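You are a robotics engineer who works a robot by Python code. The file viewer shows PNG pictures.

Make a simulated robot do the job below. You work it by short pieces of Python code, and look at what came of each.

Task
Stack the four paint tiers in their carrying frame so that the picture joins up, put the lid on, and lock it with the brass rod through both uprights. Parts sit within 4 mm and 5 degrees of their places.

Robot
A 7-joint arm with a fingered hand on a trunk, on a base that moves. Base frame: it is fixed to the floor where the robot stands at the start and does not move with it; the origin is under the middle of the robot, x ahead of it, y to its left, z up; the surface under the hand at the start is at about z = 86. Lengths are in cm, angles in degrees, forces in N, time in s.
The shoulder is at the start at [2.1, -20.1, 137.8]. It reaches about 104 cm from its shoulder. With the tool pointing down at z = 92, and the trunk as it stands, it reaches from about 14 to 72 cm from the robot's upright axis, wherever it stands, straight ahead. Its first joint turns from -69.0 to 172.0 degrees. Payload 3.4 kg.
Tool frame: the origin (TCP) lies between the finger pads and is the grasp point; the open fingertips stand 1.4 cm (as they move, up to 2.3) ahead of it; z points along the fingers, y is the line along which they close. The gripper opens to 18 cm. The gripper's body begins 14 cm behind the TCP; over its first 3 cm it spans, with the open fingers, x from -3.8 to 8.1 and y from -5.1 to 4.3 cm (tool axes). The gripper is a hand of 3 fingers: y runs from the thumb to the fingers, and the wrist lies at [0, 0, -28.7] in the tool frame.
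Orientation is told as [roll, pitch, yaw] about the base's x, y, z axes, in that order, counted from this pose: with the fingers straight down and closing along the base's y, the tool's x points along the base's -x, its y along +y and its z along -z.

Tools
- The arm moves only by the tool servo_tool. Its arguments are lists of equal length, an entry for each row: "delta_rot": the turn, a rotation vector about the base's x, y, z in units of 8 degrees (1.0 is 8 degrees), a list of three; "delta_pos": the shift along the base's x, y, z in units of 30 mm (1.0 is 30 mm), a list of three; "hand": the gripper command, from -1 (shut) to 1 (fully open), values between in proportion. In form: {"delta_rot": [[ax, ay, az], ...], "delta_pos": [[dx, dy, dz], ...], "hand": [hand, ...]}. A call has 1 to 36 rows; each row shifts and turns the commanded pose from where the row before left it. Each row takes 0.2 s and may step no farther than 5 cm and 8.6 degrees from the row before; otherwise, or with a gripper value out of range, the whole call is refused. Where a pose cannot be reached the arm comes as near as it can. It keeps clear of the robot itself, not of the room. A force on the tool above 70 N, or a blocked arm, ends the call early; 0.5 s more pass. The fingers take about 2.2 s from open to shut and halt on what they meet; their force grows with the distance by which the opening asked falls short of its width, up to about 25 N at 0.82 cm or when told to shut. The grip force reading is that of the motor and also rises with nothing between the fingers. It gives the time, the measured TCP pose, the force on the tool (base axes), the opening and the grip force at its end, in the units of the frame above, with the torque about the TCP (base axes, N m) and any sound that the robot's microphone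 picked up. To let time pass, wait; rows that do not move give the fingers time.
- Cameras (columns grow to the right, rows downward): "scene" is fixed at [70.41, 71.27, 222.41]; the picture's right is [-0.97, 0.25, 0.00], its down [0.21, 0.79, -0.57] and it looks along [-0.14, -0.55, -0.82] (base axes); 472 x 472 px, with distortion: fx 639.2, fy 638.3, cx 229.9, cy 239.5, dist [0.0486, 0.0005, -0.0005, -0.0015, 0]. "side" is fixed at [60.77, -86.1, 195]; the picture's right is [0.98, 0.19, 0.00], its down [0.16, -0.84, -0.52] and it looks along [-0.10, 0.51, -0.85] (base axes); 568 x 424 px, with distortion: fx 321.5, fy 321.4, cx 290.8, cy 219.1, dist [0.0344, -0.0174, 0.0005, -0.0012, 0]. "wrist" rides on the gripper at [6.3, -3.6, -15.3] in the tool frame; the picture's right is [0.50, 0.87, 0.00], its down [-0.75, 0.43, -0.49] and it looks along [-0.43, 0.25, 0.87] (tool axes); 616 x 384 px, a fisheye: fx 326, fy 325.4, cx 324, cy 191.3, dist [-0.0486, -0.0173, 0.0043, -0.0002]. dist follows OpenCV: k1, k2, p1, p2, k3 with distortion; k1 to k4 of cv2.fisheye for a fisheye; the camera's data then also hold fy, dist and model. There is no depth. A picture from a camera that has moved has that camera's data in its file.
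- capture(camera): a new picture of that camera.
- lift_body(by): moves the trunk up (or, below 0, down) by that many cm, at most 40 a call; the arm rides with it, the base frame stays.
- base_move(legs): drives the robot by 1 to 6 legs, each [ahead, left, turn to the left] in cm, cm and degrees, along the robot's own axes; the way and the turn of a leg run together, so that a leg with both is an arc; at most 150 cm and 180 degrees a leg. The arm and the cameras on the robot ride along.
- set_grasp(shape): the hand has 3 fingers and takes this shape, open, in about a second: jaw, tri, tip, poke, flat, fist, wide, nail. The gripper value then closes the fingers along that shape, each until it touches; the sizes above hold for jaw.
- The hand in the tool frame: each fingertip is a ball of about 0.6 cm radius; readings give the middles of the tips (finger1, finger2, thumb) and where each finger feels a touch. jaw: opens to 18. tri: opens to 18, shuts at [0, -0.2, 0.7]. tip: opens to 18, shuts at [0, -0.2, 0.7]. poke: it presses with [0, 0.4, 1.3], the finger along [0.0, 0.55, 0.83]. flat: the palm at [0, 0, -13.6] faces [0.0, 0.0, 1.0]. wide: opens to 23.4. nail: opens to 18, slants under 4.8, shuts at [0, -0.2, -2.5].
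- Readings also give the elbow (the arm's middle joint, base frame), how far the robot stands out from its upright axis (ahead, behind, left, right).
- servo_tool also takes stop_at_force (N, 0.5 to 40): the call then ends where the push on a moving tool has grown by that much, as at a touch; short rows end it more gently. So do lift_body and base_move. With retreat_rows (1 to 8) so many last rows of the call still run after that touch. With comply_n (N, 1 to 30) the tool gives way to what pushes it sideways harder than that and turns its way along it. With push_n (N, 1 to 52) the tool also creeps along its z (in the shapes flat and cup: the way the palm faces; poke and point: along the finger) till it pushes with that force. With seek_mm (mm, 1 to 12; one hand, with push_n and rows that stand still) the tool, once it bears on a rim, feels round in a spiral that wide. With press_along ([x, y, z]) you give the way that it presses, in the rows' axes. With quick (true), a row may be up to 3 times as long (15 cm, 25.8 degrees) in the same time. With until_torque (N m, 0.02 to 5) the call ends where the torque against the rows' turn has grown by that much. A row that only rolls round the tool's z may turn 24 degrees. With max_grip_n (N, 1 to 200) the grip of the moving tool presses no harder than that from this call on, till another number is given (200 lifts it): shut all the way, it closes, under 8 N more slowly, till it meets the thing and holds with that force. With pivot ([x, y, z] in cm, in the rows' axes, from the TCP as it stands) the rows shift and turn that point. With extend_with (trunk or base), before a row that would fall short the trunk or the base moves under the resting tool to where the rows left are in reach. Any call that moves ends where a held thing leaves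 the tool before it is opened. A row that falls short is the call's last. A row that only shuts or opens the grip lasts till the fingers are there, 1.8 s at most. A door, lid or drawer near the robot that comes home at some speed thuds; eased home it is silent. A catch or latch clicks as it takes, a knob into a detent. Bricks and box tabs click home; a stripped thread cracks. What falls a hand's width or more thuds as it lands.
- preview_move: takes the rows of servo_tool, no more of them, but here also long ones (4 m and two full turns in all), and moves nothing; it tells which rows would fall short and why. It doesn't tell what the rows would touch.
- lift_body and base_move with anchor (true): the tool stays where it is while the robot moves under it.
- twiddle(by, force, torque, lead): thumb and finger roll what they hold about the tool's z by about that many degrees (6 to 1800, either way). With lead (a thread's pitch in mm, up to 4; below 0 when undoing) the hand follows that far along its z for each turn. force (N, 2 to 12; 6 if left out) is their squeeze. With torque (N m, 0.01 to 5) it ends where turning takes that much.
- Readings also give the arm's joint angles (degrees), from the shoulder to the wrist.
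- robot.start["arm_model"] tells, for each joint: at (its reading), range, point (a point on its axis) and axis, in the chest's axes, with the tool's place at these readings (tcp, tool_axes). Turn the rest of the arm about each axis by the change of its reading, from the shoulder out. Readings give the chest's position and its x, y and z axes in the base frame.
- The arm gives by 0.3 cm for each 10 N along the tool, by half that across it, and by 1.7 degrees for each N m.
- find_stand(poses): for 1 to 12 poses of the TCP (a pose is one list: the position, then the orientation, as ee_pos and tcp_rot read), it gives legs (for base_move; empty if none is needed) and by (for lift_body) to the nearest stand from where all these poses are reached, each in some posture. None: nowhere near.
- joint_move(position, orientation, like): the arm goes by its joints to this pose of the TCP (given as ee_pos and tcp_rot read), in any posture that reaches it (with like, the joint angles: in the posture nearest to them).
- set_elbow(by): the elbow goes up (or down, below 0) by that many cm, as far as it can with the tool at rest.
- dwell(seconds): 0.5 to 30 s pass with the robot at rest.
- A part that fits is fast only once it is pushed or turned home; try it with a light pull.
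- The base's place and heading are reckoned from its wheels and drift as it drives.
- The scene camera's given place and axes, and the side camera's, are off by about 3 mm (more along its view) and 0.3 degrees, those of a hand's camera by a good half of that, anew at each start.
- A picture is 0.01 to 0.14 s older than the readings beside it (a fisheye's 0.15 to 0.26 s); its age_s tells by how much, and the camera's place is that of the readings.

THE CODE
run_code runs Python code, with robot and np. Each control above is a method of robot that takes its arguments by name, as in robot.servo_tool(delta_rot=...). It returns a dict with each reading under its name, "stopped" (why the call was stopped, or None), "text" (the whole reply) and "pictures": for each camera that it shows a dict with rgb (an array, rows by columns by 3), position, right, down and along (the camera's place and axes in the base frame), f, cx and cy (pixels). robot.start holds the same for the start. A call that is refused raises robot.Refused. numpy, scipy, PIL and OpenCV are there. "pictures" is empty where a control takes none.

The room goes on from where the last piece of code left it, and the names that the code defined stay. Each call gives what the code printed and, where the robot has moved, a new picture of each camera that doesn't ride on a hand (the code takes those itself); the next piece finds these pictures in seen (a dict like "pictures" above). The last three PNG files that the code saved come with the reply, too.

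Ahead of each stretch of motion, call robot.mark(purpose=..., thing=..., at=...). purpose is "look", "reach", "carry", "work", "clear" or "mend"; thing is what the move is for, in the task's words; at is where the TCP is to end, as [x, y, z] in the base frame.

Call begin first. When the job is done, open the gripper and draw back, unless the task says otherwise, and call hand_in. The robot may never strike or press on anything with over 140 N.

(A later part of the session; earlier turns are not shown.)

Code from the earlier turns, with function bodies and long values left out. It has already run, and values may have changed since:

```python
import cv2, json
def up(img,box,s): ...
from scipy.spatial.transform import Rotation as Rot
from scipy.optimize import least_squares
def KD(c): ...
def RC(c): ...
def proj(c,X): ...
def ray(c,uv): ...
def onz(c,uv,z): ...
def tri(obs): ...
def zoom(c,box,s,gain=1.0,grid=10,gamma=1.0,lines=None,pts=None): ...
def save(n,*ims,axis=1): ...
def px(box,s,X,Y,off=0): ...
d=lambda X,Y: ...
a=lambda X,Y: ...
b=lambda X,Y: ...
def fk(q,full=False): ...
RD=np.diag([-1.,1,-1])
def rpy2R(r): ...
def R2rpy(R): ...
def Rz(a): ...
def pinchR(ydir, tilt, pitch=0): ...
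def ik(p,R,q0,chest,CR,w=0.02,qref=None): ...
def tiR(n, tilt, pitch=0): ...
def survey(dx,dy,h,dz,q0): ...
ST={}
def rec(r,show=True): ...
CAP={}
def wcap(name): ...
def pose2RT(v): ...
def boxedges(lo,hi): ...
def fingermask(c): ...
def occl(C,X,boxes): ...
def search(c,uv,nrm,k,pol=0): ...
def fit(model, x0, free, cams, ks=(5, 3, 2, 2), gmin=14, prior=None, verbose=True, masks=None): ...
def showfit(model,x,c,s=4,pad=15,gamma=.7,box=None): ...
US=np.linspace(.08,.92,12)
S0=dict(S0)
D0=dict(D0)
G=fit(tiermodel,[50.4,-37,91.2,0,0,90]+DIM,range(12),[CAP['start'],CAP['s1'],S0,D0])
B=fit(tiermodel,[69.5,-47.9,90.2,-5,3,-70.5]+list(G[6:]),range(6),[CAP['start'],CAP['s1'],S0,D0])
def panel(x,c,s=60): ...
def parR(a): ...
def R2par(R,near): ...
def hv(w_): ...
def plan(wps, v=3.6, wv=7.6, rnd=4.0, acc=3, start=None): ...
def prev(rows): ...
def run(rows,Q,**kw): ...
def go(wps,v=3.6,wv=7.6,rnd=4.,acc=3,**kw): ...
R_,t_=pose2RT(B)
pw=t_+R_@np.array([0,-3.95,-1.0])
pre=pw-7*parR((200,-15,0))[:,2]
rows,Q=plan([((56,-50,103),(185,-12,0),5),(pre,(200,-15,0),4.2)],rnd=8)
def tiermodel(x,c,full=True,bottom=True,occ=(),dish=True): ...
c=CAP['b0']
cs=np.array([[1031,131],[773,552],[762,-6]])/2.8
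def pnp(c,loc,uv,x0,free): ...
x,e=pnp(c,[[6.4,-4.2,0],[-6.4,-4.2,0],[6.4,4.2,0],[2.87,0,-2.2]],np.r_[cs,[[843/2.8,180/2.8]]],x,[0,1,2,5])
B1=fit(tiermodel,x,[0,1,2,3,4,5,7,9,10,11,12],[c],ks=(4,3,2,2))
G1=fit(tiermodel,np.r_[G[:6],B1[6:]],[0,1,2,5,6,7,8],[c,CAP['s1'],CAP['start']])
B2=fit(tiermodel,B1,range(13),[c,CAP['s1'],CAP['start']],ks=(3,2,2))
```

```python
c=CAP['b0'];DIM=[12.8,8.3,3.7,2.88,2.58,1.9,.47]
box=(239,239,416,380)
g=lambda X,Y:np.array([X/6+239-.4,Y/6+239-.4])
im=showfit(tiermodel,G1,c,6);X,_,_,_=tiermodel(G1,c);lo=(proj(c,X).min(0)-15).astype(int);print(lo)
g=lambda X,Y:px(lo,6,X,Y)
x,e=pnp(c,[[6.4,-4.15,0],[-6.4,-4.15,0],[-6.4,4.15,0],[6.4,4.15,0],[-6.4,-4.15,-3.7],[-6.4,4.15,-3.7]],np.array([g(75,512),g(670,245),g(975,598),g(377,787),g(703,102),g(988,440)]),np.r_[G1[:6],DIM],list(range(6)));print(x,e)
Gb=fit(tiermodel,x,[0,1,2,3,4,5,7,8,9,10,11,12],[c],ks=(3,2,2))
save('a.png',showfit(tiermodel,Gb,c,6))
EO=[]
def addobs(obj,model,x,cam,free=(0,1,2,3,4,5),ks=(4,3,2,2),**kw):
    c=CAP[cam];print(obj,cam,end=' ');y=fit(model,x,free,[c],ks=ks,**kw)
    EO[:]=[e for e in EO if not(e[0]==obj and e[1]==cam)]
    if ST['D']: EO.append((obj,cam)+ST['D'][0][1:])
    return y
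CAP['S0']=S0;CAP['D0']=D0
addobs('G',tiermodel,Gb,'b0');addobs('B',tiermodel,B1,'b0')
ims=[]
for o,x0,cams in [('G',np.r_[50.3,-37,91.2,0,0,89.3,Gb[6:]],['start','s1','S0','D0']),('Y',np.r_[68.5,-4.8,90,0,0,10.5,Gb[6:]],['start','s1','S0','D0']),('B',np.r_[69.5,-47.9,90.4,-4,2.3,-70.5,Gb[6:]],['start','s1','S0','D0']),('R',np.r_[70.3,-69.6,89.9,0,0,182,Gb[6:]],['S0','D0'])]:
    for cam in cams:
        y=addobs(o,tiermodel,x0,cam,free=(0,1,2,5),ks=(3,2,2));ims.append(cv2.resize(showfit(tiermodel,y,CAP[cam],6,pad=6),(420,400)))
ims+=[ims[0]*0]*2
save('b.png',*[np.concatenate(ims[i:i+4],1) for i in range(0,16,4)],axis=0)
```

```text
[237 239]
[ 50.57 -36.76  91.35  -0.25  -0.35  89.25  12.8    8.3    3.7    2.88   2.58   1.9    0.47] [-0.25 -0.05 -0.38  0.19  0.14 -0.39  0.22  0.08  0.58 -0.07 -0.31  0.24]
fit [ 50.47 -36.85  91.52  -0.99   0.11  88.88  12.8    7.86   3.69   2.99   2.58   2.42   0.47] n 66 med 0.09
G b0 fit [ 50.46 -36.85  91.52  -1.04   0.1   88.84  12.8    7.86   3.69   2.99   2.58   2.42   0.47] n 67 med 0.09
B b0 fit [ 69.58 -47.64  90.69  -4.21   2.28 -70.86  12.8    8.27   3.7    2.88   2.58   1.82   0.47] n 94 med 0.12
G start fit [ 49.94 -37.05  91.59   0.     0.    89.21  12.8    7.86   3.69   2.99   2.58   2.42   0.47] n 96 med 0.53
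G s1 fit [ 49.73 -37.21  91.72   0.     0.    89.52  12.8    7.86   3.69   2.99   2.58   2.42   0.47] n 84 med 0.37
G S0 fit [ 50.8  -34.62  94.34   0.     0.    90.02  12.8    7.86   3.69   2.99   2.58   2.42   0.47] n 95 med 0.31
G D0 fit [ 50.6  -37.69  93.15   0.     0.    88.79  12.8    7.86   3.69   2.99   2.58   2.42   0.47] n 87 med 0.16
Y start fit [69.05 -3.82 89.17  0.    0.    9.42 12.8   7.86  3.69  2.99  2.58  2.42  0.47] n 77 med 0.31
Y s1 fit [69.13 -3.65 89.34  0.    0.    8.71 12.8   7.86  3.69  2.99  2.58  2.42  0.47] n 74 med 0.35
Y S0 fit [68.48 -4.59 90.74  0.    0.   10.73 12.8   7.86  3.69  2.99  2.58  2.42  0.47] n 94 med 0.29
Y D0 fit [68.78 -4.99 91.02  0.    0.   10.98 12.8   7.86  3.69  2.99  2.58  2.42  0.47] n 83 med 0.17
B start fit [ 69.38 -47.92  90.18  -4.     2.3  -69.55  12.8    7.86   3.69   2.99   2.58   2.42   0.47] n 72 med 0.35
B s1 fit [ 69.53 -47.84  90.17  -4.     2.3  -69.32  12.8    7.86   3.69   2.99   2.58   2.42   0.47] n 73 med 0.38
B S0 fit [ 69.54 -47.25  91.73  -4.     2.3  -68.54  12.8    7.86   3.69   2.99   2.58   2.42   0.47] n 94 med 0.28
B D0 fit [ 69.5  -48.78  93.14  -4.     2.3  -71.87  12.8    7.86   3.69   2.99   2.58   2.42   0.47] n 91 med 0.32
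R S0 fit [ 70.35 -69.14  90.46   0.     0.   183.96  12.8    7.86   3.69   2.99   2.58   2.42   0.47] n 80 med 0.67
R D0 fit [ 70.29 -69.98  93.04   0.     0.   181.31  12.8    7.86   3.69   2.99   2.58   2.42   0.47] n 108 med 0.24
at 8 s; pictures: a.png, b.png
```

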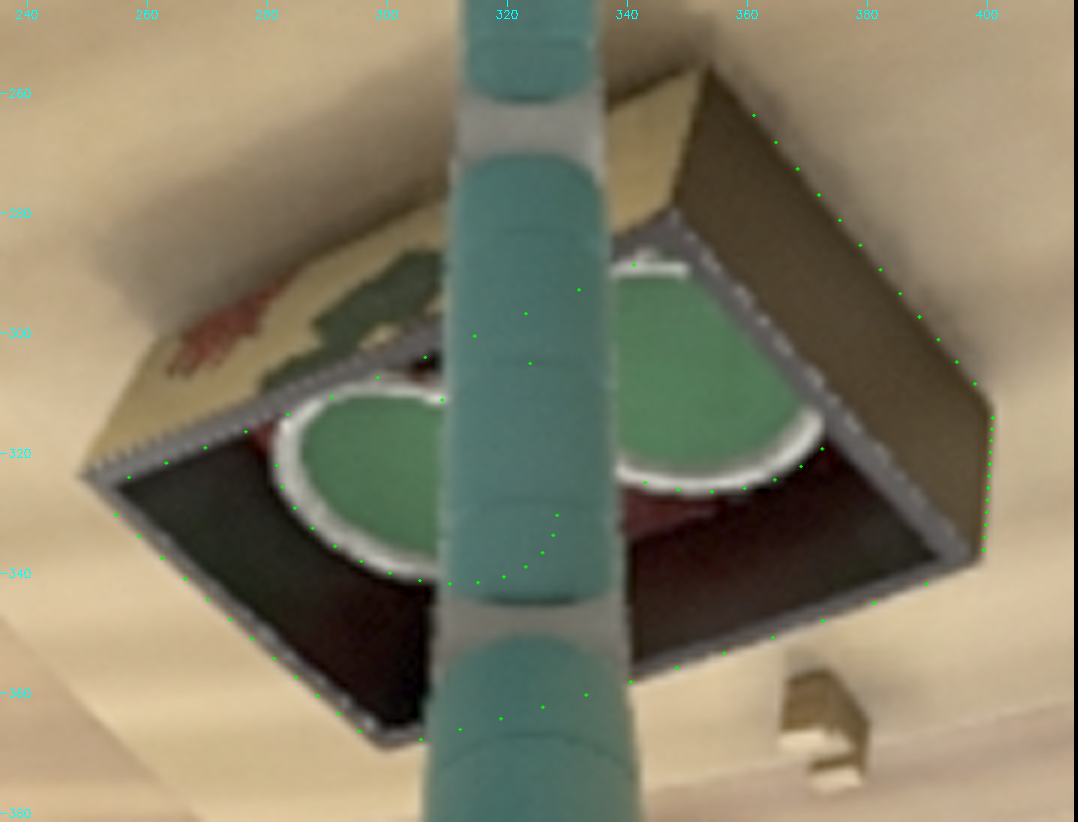

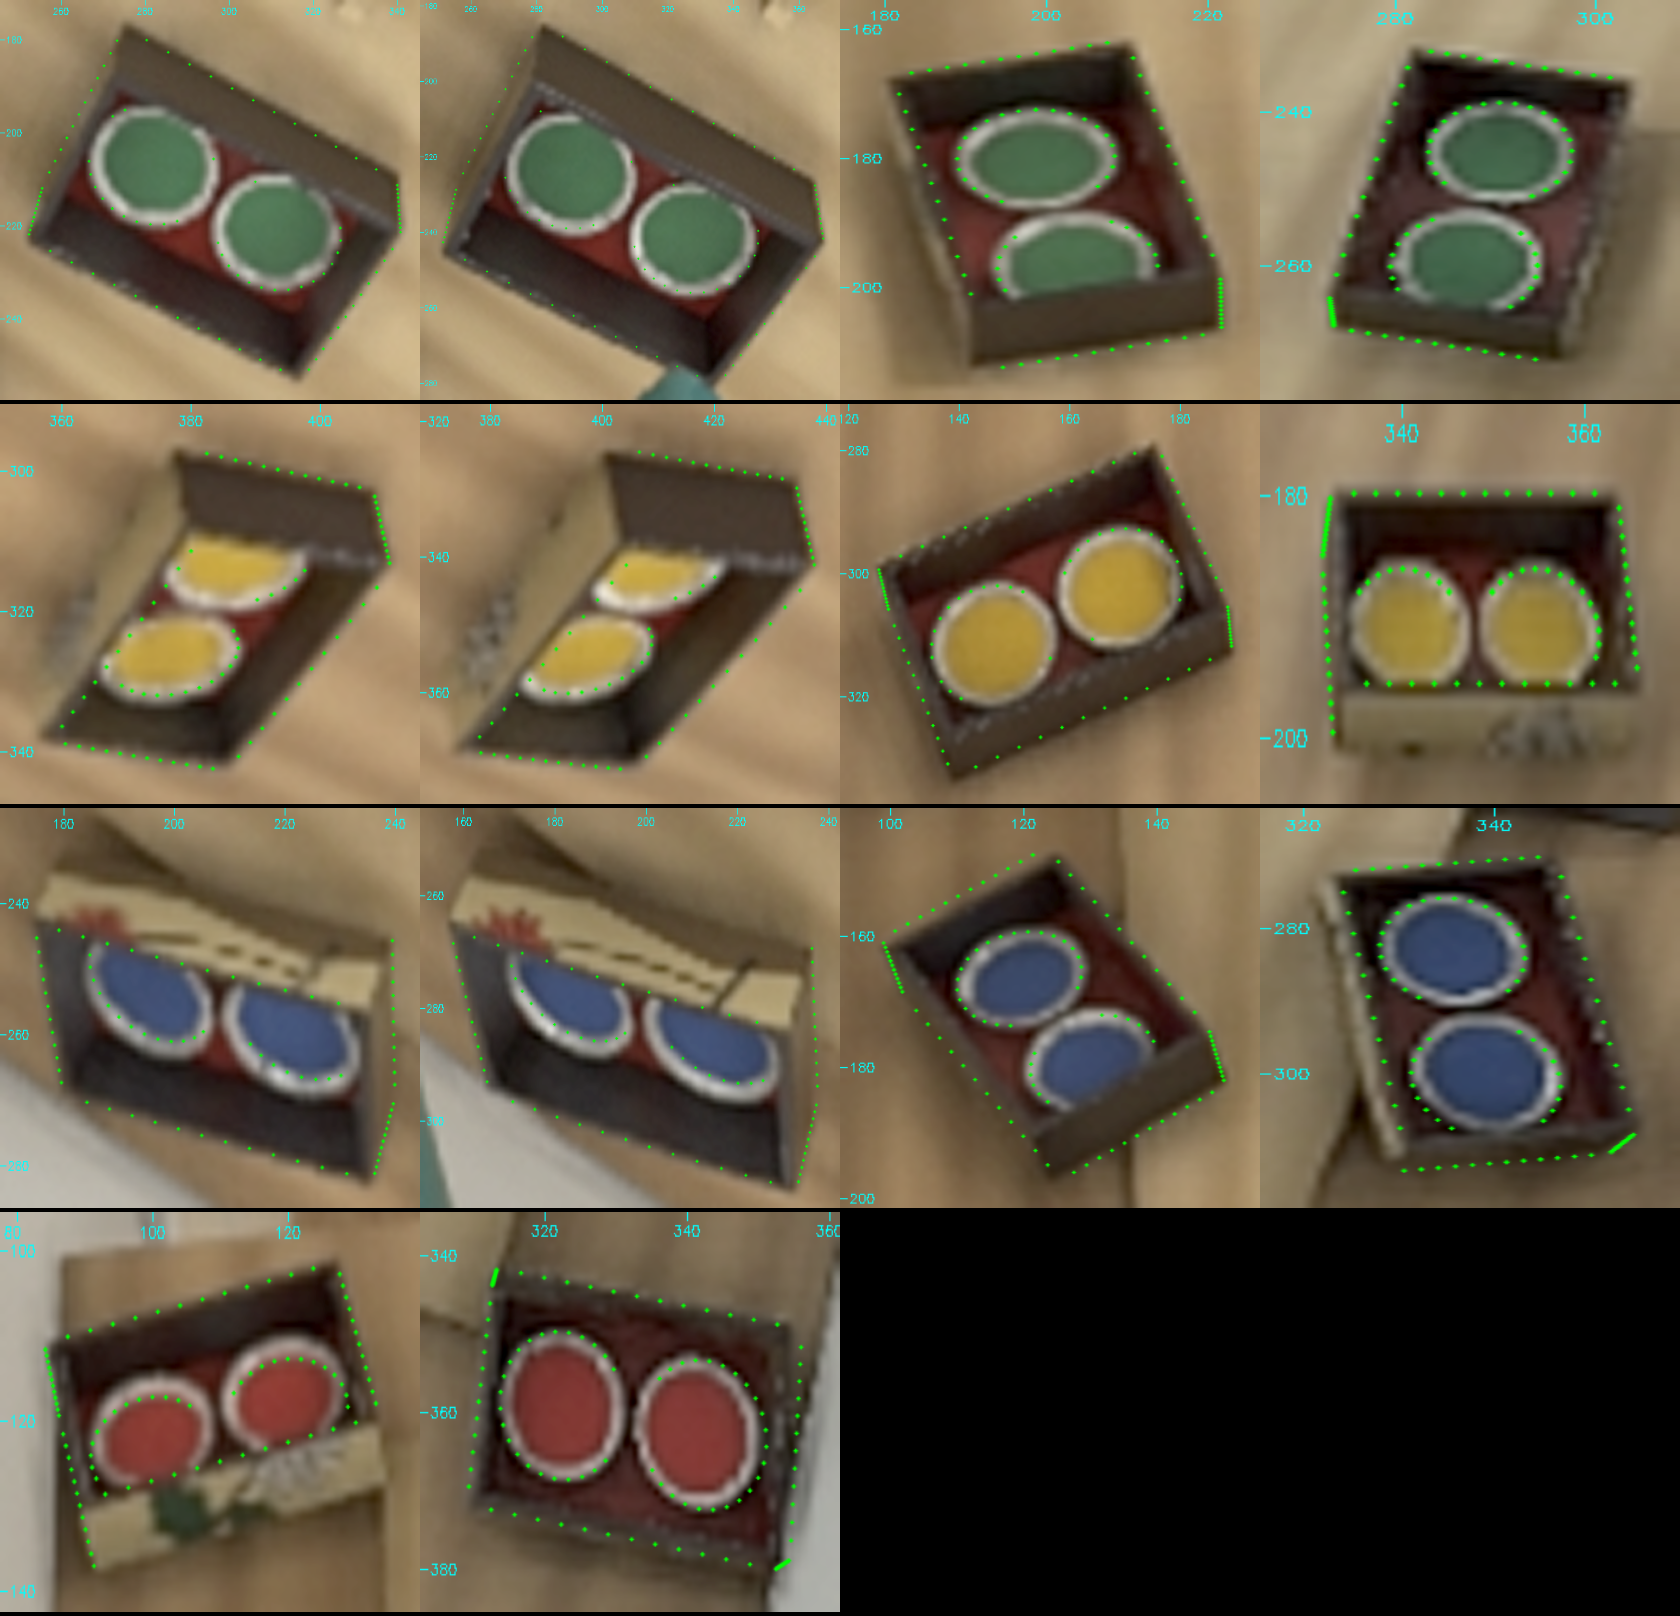

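```python
CORR={'wrist':np.zeros(6),'scene':np.zeros(6),'side':np.zeros(6)}
def kind(c): return 'wrist' if c['model']=='fisheye' else ('scene' if c['f']>500 else 'side')
def cc(c,corr=None,extra=None):
    k=(CORR if corr is None else corr)[kind(c)];R=RC(c);d=dict(c)
    p=c['position']+R.T@k[:3];Rn=Rot.from_rotvec(np.radians(k[3:])).as_matrix()@R
    if extra is not None:
        E=Rot.from_rotvec(np.radians(extra[3:])).as_matrix();Rn=Rn@E.T;p=p+extra[:3]
    d['position']=p;d['right'],d['down'],d['along']=Rn;return d
def assoc(model,x,c,k=2,gmin=14):
    X,Tg,vis,pol=model(x,c);uv=proj(c,X);t2=proj(c,X+.05*Tg)-uv;t2/=np.linalg.norm(t2,axis=1)[:,None]+1e-12;nr=np.c_[-t2[:,1],t2[:,0]]
    H,Wd=c['rgb'].shape[:2];ok=vis&(uv[:,0]>4)&(uv[:,0]<Wd-5)&(uv[:,1]>4)&(uv[:,1]<H-5)
    ii=np.clip(uv.round().astype(int),0,[Wd-1,H-1]);ok&=~fingermask(c)[ii[:,1],ii[:,0]]
    if 'xm' in c: ok&=~c['xm'][ii[:,1],ii[:,0]]
    idx=np.where(ok)[0]
    if not len(idx): return idx,np.zeros((0,2)),np.zeros((0,2))
    pv=proj(c,X[idx]+.05*pol[idx])-uv[idx];sg=np.sign((pv*nr[idx]).sum(1))*(np.linalg.norm(pol[idx],axis=1)>0)
    off,g=search(c,uv[idx],nr[idx],k,sg);m=g>gmin
    return idx[m],uv[idx[m]]+off[m,None]*nr[idx[m]],nr[idx[m]]
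DIM=np.array([12.8,8.3,3.7,2.88,2.6,1.9,.47])
OB={'G':np.array([50.4,-36.9,91.3,0,0,89.3]),'Y':np.array([68.5,-4.7,90,0,0,10.7]),'B':np.array([69.55,-47.75,90.5,-4,2.3,-70.6]),'R':np.array([70.3,-69.6,89.9,0,0,182.3])}
VIEWS=[('G',v) for v in('start','s1','S0','D0','b0')]+[('B',v) for v in('start','s1','S0','D0','b0')]+[('Y',v) for v in('start','s1','S0','D0')]+[('R','S0'),('R','D0')]
AS={}
for o,v in VIEWS:
    c=CAP[v];x=np.r_[OB[o],DIM]
    # 2D shift only
    for k in(2.5,1.5):
        idx,q,n=assoc(tiermodel,x,c,k);R=RC(c)
        def f(z):
            y=x.copy();y[:3]+=z[:3]@R;y[5]+=z[3];return np.r_[((proj(c,tiermodel(y,c,False)[0][idx])-q)*n).sum(1),z[2]*3,z[3]]
        z=least_squares(f,np.zeros(4),loss='soft_l1',f_scale=.4).x;x[:3]+=z[:3]@R;x[5]+=z[3]
    AS[o,v]=assoc(tiermodel,x,c,1.25)
def unpack(z):
    dim=z[:7];zt=z[7];ob={'G':np.r_[z[8:11],0,0,z[11]],'Y':np.r_[z[12:14],zt,0,0,z[14]],'R':np.r_[z[15:17],zt,0,0,z[17]],'B':z[18:24]}
    co={'wrist':z[24:30],'scene':z[30:36],'side':z[36:42]};ex={'start':z[42:48],'s1':z[48:54],'b0':z[54:60]}
    return dim,ob,co,ex
z0=np.r_[DIM,89.95,OB['G'][[0,1,2,5]],OB['Y'][[0,1,5]],OB['R'][[0,1,5]],OB['B'],np.zeros(36)]
sg=np.r_[[.17]*6,[.3]*12,[.2,.2,.05,.05,.05,.2],[.05]*12]
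def f(z):
    dim,ob,co,ex=unpack(z);res=[];cs={v:cc(CAP[v],co,ex.get(v)) for v in('start','s1','S0','D0','b0')}
    for (o,v),(idx,q,n) in AS.items(): res.append(((proj(cs[v],tiermodel(np.r_[ob[o],dim],cs[v],False)[0][idx])-q)*n).sum(1))
    r=np.concatenate(res);r=np.sign(r)*np.sqrt(np.log1p((r/.4)**2))*.4
    return np.r_[r/.9,z[24:]/sg]
z=z0
for it in range(2):
    s=least_squares(f,z,max_nfev=15);z=s.x;dim,ob,co,ex=unpack(z)
    print('med',np.median(abs(s.fun[:-36]))*.9,'dim',dim,'\n',ob,'\n',co,'\n',ex)
    for o,v in VIEWS: AS[o,v]=assoc(tiermodel,np.r_[ob[o],dim],cc(CAP[v],co,ex.get(v)),1.25)
ims=[cv2.resize(showfit(tiermodel,np.r_[ob[o],dim],cc(CAP[v],co,ex.get(v)),6,pad=6),(420,400),interpolation=cv2.INTER_AREA) for o,v in VIEWS]
save('b.png',*[np.concatenate(ims[i:i+4],1) for i in range(0,16,4)],axis=0)
```

```text
med 0.19276119633461963 dim [12.85  8.34  3.44  2.87  2.64  1.93  0.48] 
 {'G': array([ 50.21, -36.74,  91.21,   0.  ,   0.  ,  89.07]), 'Y': array([68.41, -4.53, 90.09,  0.  ,  0.  , 10.63]), 'R': array([ 70.14, -69.36,  90.09,   0.  ,   0.  , 182.19]), 'B': array([ 69.38, -47.66,  90.56,  -4.49,   3.47, -70.34])} 
 {'wrist': array([ 0.15,  0.14, -0.03,  0.1 , -0.04,  0.08]), 'scene': array([-0.03, -0.01, -0.15,  0.06, -0.07, -0.1 ]), 'side': array([ 0.04, -0.16,  0.43,  0.02,  0.17,  0.07])} 
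 {'start': array([ 0.09, -0.03,  0.02,  0.02, -0.02,  0.03]), 's1': array([ 0.  , -0.  ,  0.02, -0.  , -0.01,  0.  ]), 'b0': array([-0.01, -0.01, -0.03, -0.02, -0.01, -0.  ])}
med 0.16029328648667474 dim [12.88  8.35  3.34  2.88  2.64  1.86  0.47] 
 {'G': array([ 50.25, -36.74,  90.93,   0.  ,   0.  ,  89.29]), 'Y': array([68.47, -4.48, 89.98,  0.  ,  0.  , 10.61]), 'R': array([ 70.2 , -69.39,  89.98,   0.  ,   0.  , 181.89]), 'B': array([ 69.43, -47.66,  90.47,  -4.57,   3.27, -70.54])} 
 {'wrist': array([ 0.16,  0.08, -0.05,  0.14, -0.04,  0.01]), 'scene': array([ 0.06,  0.  , -0.16,  0.09, -0.03, -0.15]), 'side': array([-0.  , -0.09,  0.41,  0.02,  0.13,  0.1 ])} 
 {'start': array([ 0.07, -0.04,  0.01,  0.02, -0.02,  0.05]), 's1': array([ 0.  ,  0.  ,  0.01, -0.01, -0.  ,  0.01]), 'b0': array([-0.  , -0.01, -0.02, -0.01,  0.  , -0.02])}
at 8 s; pictures: b.png
```

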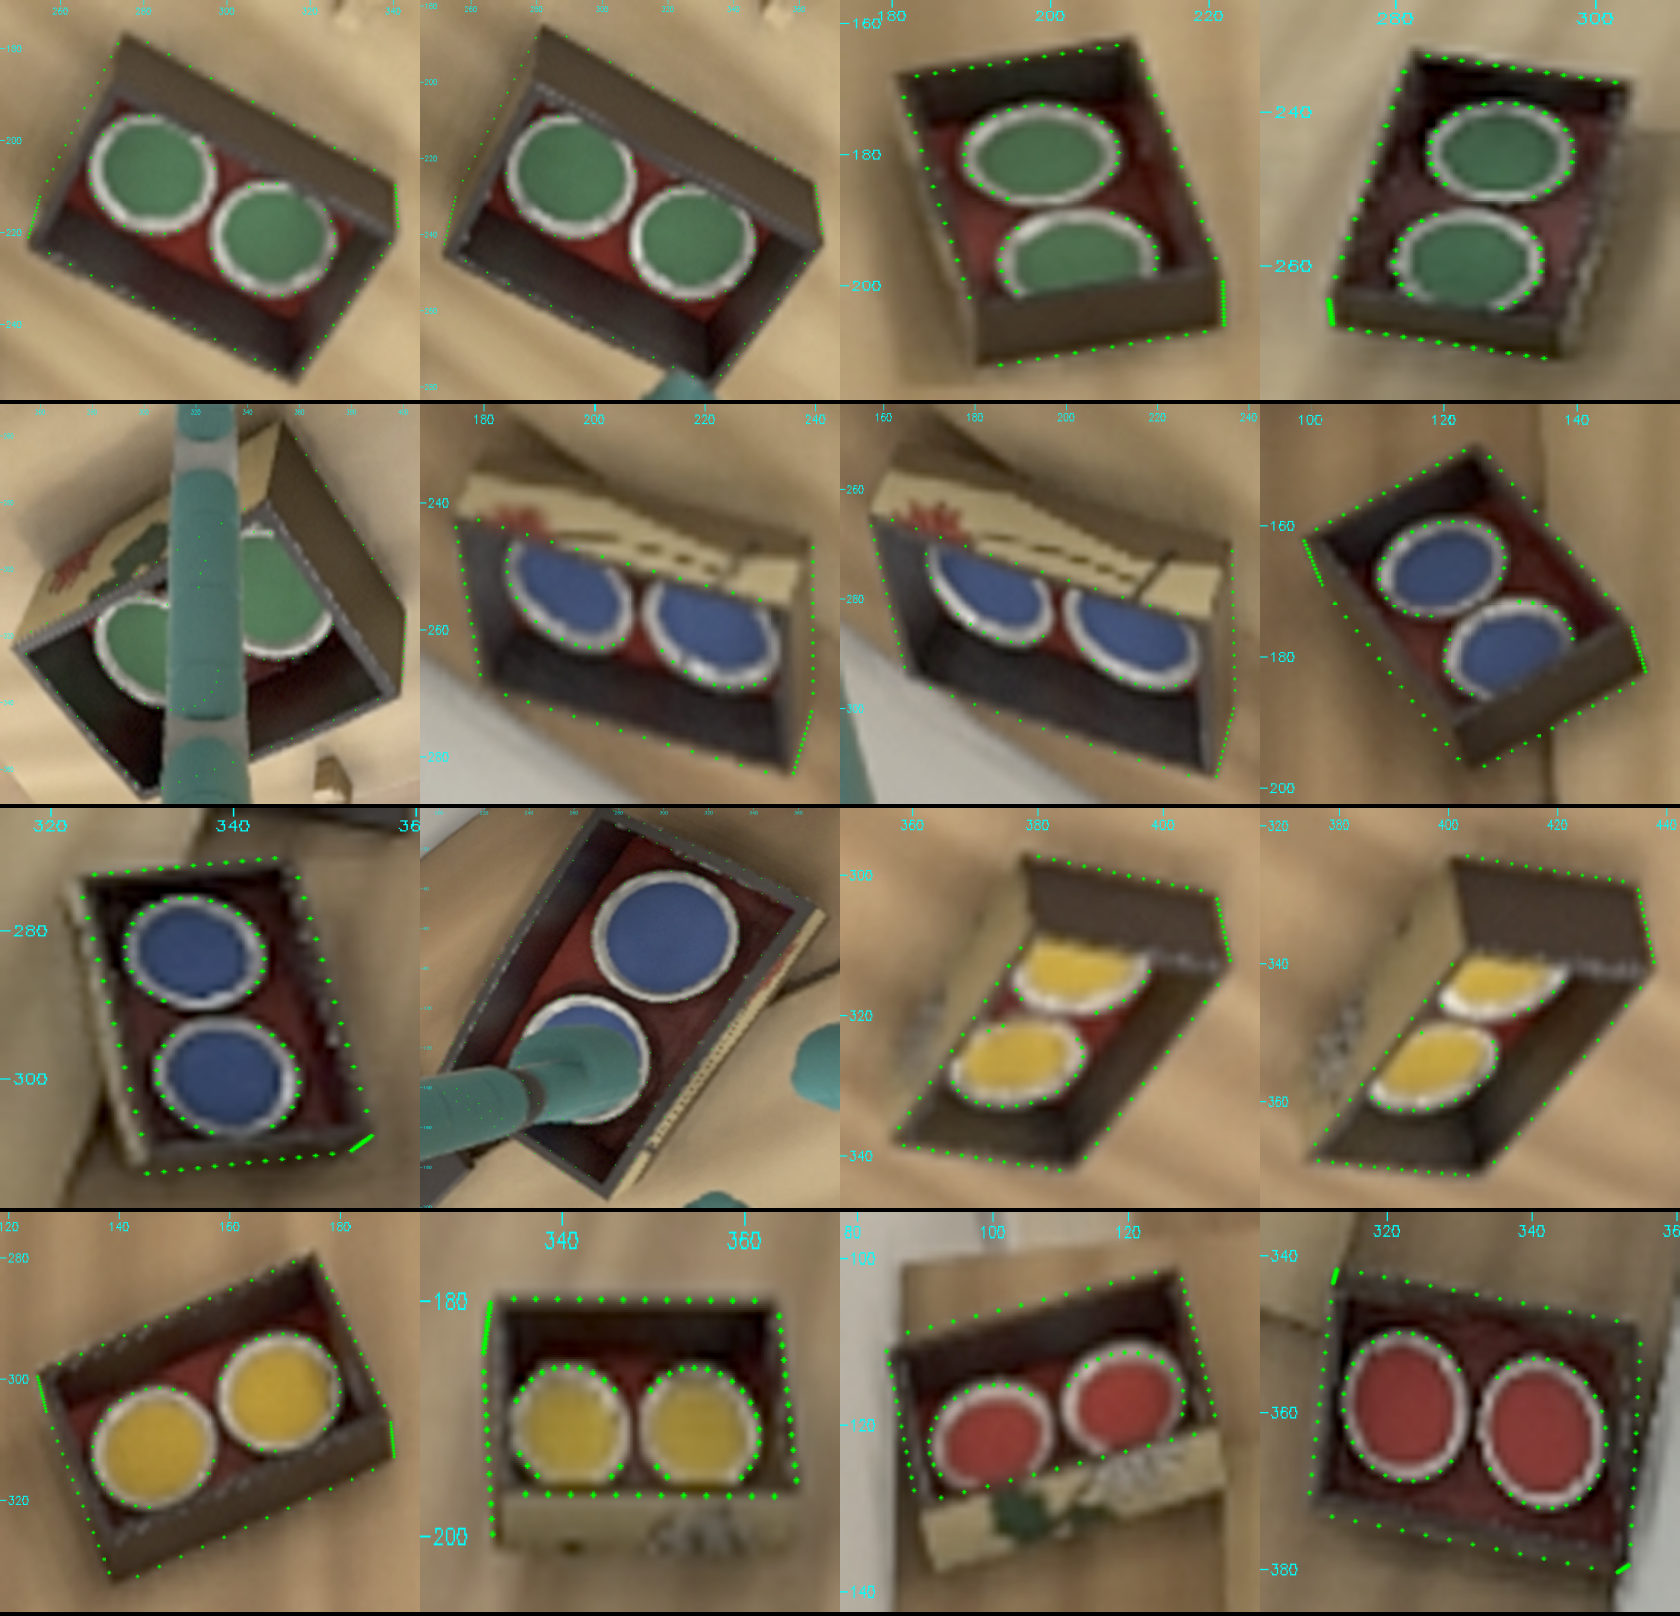

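```python
CORR.update({k:v.copy() for k,v in co.items()});DIM=dim.copy();OB={k:v.copy() for k,v in ob.items()}
def grasp_pose(x,tilt,pitch=0,depth=1.55):
    R,t=pose2RT(x);Rt=R@pinchR(-90,-tilt,pitch)
    return t+R@np.array([0,-(DIM[1]-DIM[6])/2,-depth])-Rt@np.array([0,-.28,.7]),Rt
p,Rt=grasp_pose(OB['B'],15);a=R2par(Rt,ST['yd']);print(p,a)
r=go([(p-3*Rt[:,2],a,None),(p,a,None)],v=1.6,acc=2)
c=cc(wcap('b1'));x=fit(tiermodel,np.r_[OB['B'],DIM],range(6),[c],ks=(2,2))
R,t=pose2RT(x);print('tips in tier',(ST['p']+c['tips']@ST['R'].T-t)@R)
save('a.png',zoom(c,(0,0,616,384),2.5,grid=20,gamma=.8),showfit(tiermodel,x,c,3),axis=0)
```

```text
[ 65.22 -49.11  89.88] [199.46 -10.43  -3.27]
t 10.2 stop None p [65.22, -48.96, 89.68] rpy [-10.7, -3.2, 109.7] F [-0.1, 0.7, 0.5] T [0.0, -0.02, -0.01] w 4.24 g 0.0
  tips [[2.42, 1.37, 0.71], [-2.42, 1.35, 0.69], [-0.08, -2.77, 0.74]] q [-56.5, 121.9, 21.3, 71.5, -48.3, 51.2, -30.4] elbow [28.1, -52.16, 134.19]
   {"joints allow a turn about the tool's z of": [240.0, -140.0]}
  err [ 0.    0.15 -0.2 ] [ 0.24 -0.27  0.07]
fit [ 69.58 -47.75  90.28  -4.95   3.64 -70.4   12.88   8.35   3.34   2.88   2.64   1.86   0.47] n 84 med 0.22
tips in tier [[ 2.15 -5.57 -2.05]
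 [-2.69 -5.56 -2.06]
 [-0.36 -1.58 -0.98]]
at 10 s; pictures: scene, side, a.png
```

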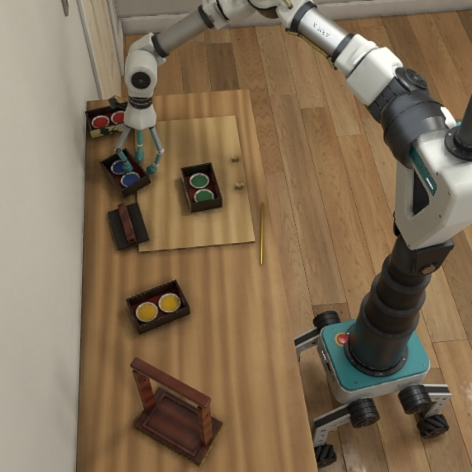

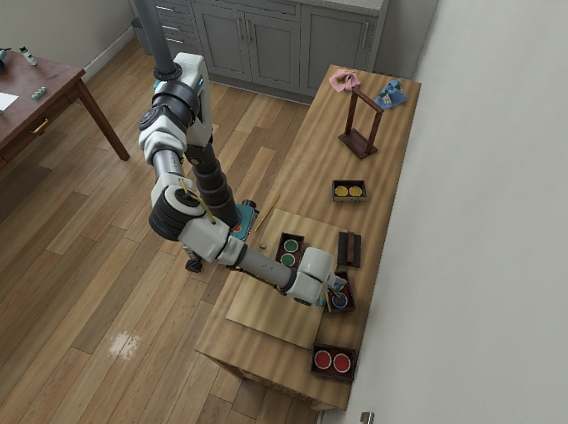

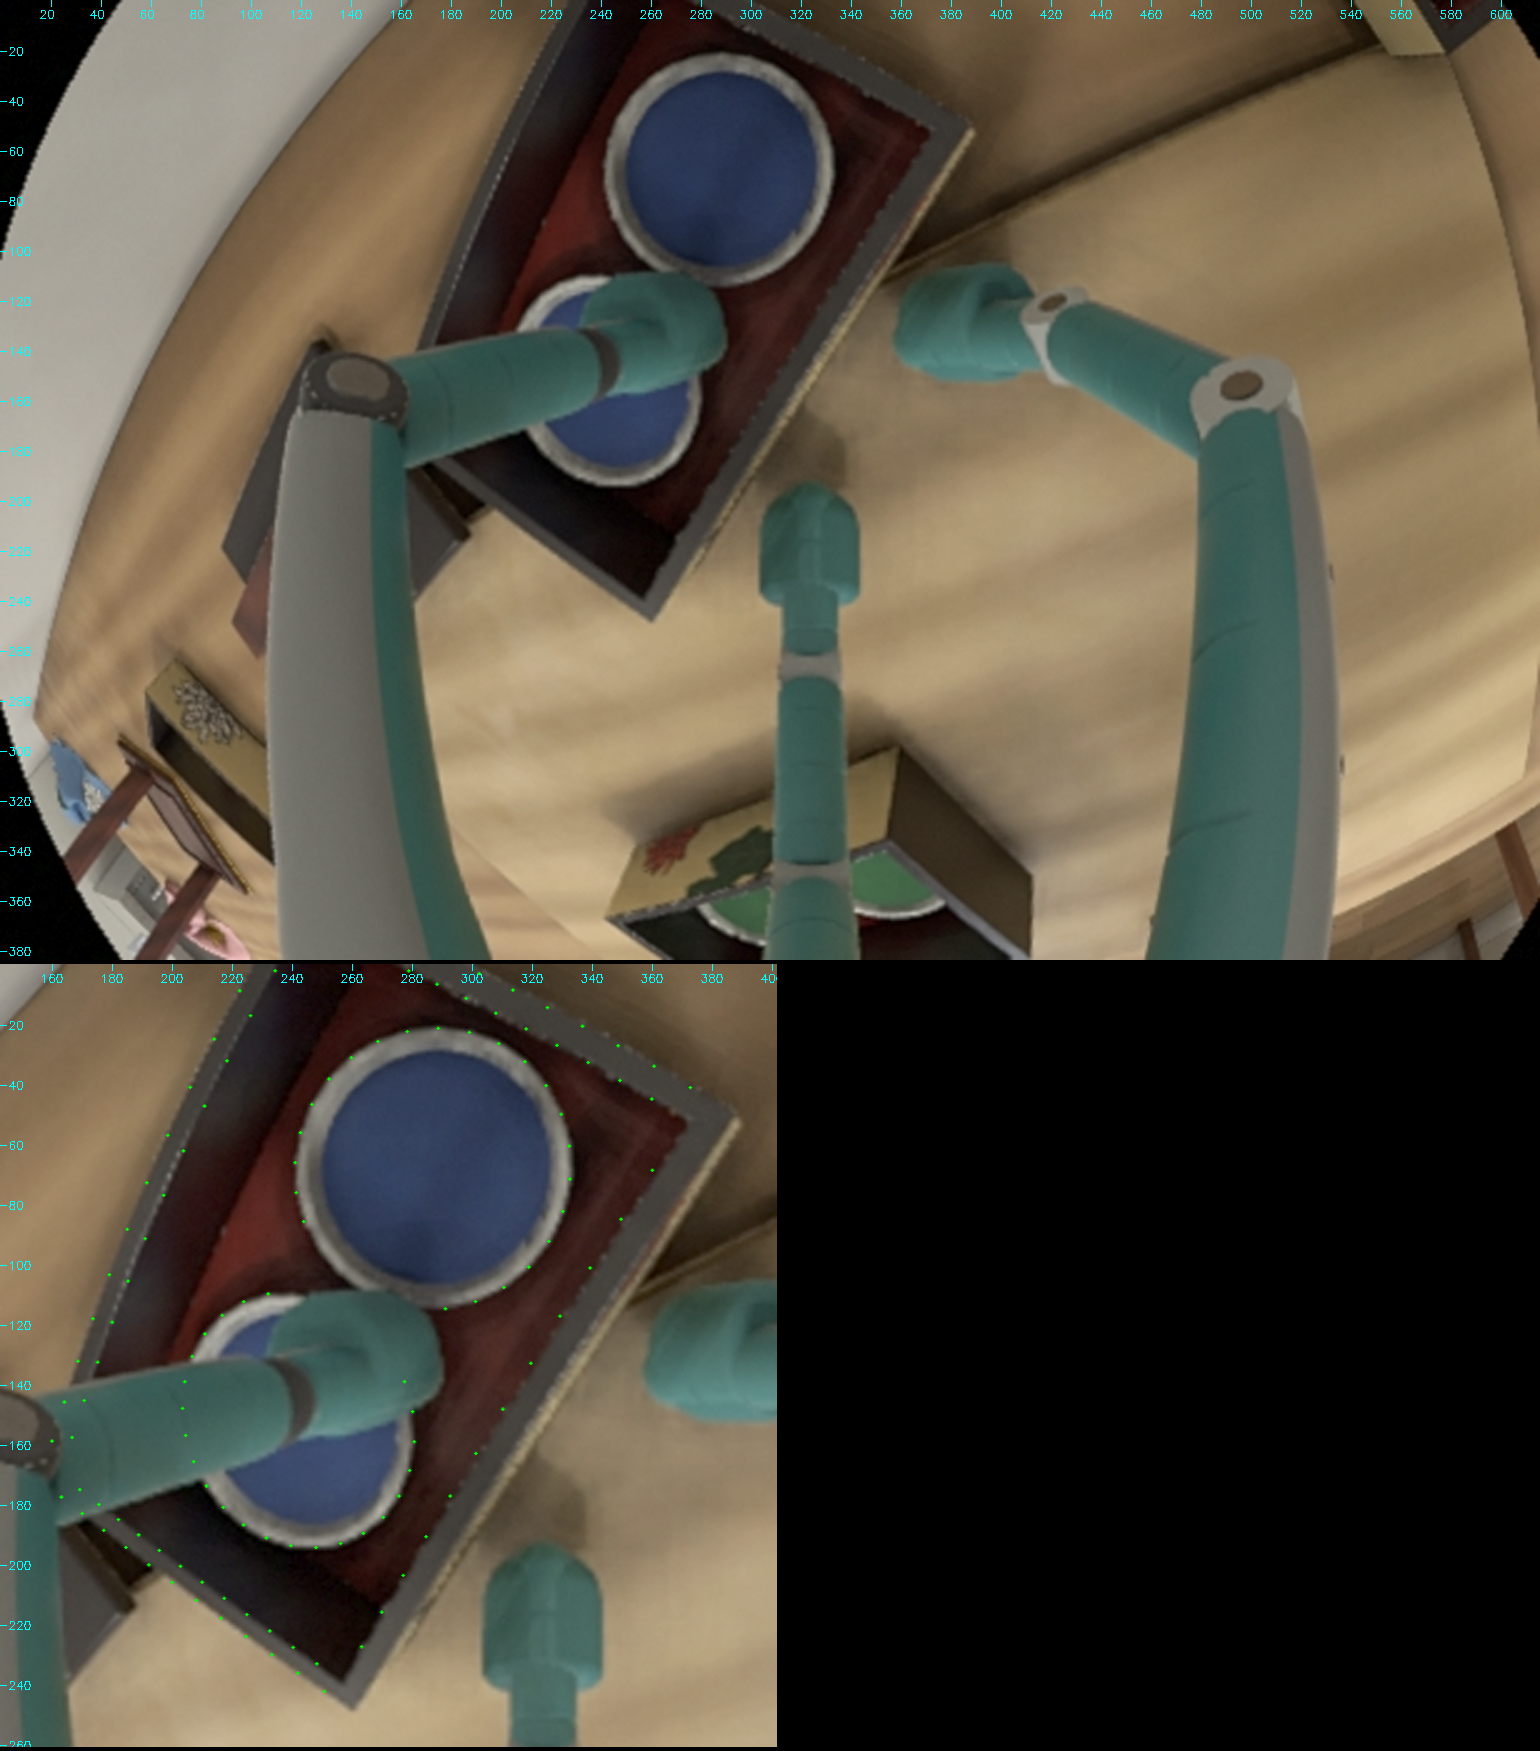

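```python
def grip(w_,n=1,**kw):
    h=hv(w_);ST['hand']=h
    r=robot.servo_tool(delta_pos=[[0,0,0]]*n,delta_rot=[[0,0,0]]*n,hand=[h]*n,**kw);return rec(r)
US=np.linspace(.05,.95,20)
x=fit(tiermodel,np.r_[x[:6],DIM],[0,1,2,3,4,5,7,9,10,11,12],[cc(CAP['b1'])],ks=(4,3,2,1.5))
r=grip(0)
print(r['text'])
c=cc(wcap('b2'));x2=fit(tiermodel,x,range(6),[c],ks=(5,3,2,1.5))
R,t=pose2RT(x2);print('tips in tier',(ST['p']+c['tips']@ST['R'].T-t)@R)
save('a.png',showfit(tiermodel,x,cc(CAP['b1']),3.5),showfit(tiermodel,x2,c,3.5))
```

```text
fit [ 69.55 -47.76  90.34  -4.92   3.03 -70.61  12.88   8.38   3.34   2.9    2.6    1.79   0.46] n 110 med 0.13
t 12.3 stop None p [65.2, -48.98, 89.63] rpy [-10.7, -3.2, 109.7] F [0.4, -0.4, 0.1] T [-0.02, 0.07, 0.04] w 0.73 g 25.6
  tips [[0.42, 0.28, 0.76], [-0.36, 0.3, 0.6], [0.08, -1.21, 0.71]] q [-56.6, 121.9, 21.3, 71.5, -48.3, 51.2, -30.4] elbow [28.1, -52.16, 134.19]
   {'mean force': [-0.09, 0.01, 0.09], 'touch': [None, None, [0.03, -0.74, 0.6]], "joints allow a turn about the tool's z of": [240.0, -140.0]}
time_s: 12.3
ee_pos: [65.2, -48.98, 89.63]
tcp_rot: [-10.7, -3.2, 109.7]
contact_force: [0.4, -0.4, 0.1]
mean force: [-0.09, 0.01, 0.09]
ft_torque: [-0.02, 0.07, 0.04]
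width: 0.73
grip_force: 25.6
shape: jaw
fingertips: [[0.42, 0.28, 0.76], [-0.36, 0.3, 0.6], [0.08, -1.21, 0.71]]
touch: [-, -, [0.03, -0.74, 0.6]]
joint angles: [-56.6, 121.9, 21.3, 71.5, -48.3, 51.2, -30.4]
elbow: [28.1, -52.16, 134.19]
joints allow a turn about the tool's z of: [240.0, -140.0]
trunk travel left (down, up): [-36.4, 17.9]
robot x, y, heading: [5.38, 0.02, -0.1]
stands out: [65.2, 27.3, 23.8, 63.7]
chest position: [6.78, -0.73, 125.48]
chest axes: [[0.9994, 0.0018, -0.0334], [-0.0016, 1.0, 0.0061], [0.0335, -0.0061, 0.9994]]
fit [ 69.63 -47.79  90.36  -5.14   2.84 -71.28  12.88   8.38   3.34   2.9    2.6    1.79   0.46] n 113 med 0.16
tips in tier [[ 0.16 -4.54 -1.96]
 [-0.62 -4.62 -1.81]
 [-0.21 -3.13 -1.51]]
at 12 s; pictures: scene, side, a.png
```

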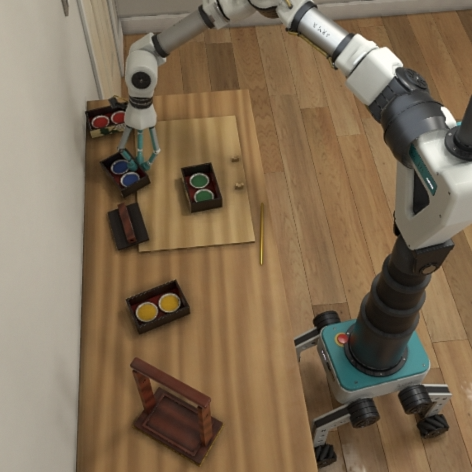

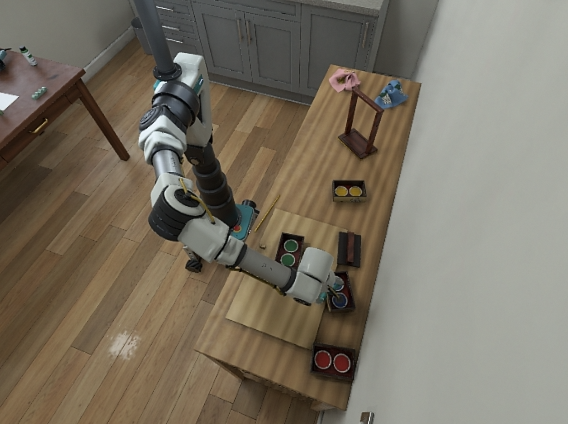

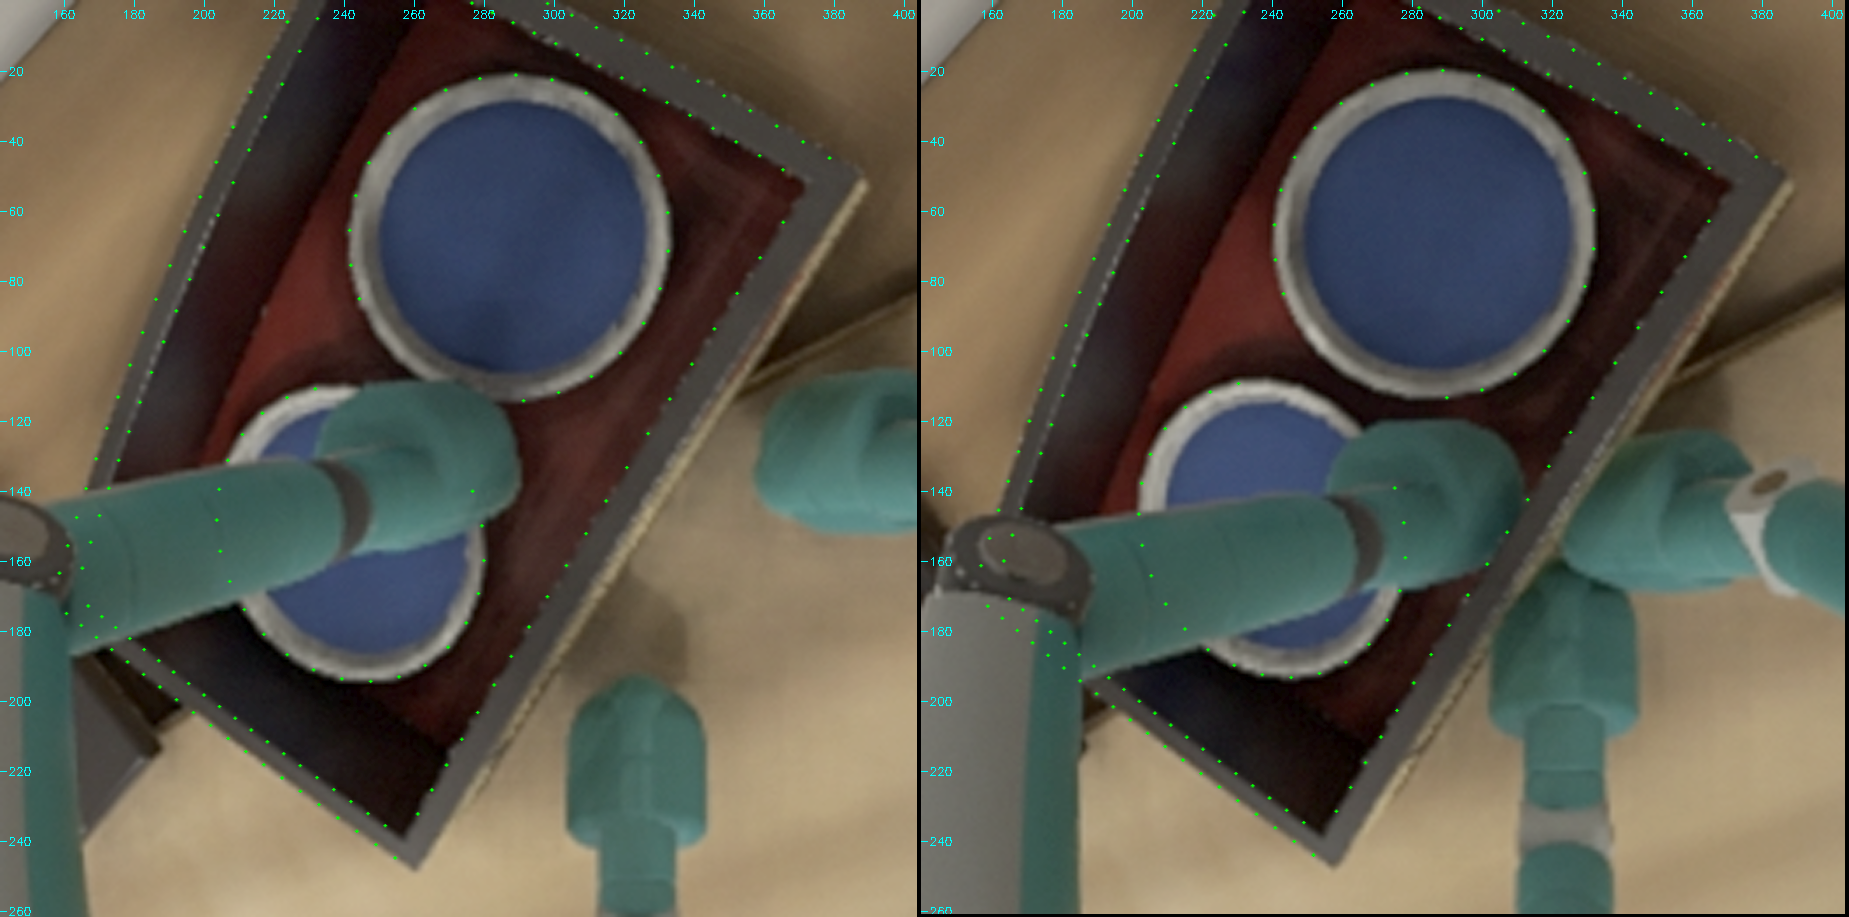

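```python
def inhand(x):
    R,t=pose2RT(x);return ST['R'].T@R,ST['R'].T@(t-ST['p'])
def frominhand(h):
    return np.r_[ST['p']+ST['R']@h[1],Rot.from_matrix(ST['R']@h[0]).as_euler('xyz',degrees=True)]
DIM=x[6:].copy();DIM[2]=3.4
H=inhand(x2);H0=H
robot.mark(purpose='carry',thing='blue paint tier into the carrying frame',at=[67,21,90.5])
r=go([(ST['p']+[0,0,2],None,None),(ST['p']+[-1,0,5.5],(200,-15,0),None)],v=1.4,acc=2)
c=cc(wcap('b3'));xp=np.r_[frominhand(H),DIM];x3=fit(tiermodel,xp,range(6),[c],ks=(8,5,3,2,1.5));print(xp[:6])
R,t=pose2RT(x3);print('tips in tier',(ST['p']+c['tips']@ST['R'].T-t)@R)
save('a.png',zoom(c,(0,0,616,384),2.5,grid=20,gamma=.8),showfit(tiermodel,x3,c,3),axis=0)
```

```text
t 14.2 stop None p [64.3, -49.17, 95.12] rpy [-14.9, 0.1, 109.9] F [-0.2, 0.1, -1.3] T [-0.03, 0.04, -0.01] w 0.78 g 24.3
  tips [[0.26, 0.3, 0.67], [-0.36, 0.3, 0.6], [0.08, -0.91, 0.51]] q [-43.0, 117.8, 16.7, 79.8, -56.4, 50.8, -24.8] elbow [23.79, -53.8, 136.49]
   {'touch': [None, None, [0.0, -0.6, 0.49]], "joints allow a turn about the tool's z of": [240.0, -150.0]}
  err [ 0.1  -0.19 -0.01] [-0.1  0.1  0.1]
fit [ 68.14 -48.42  97.43  14.35  -0.23 -75.    12.88   8.38   3.4    2.9    2.6    1.79   0.46] n 133 med 0.23
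[ 68.64 -47.95  96.21  -0.88  -0.38 -71.1 ]
tips in tier [[-0.01 -4.63 -1.95]
 [-0.62 -4.68 -1.87]
 [-0.28 -3.44 -1.77]]
at 14 s; pictures: scene, side, a.png
```

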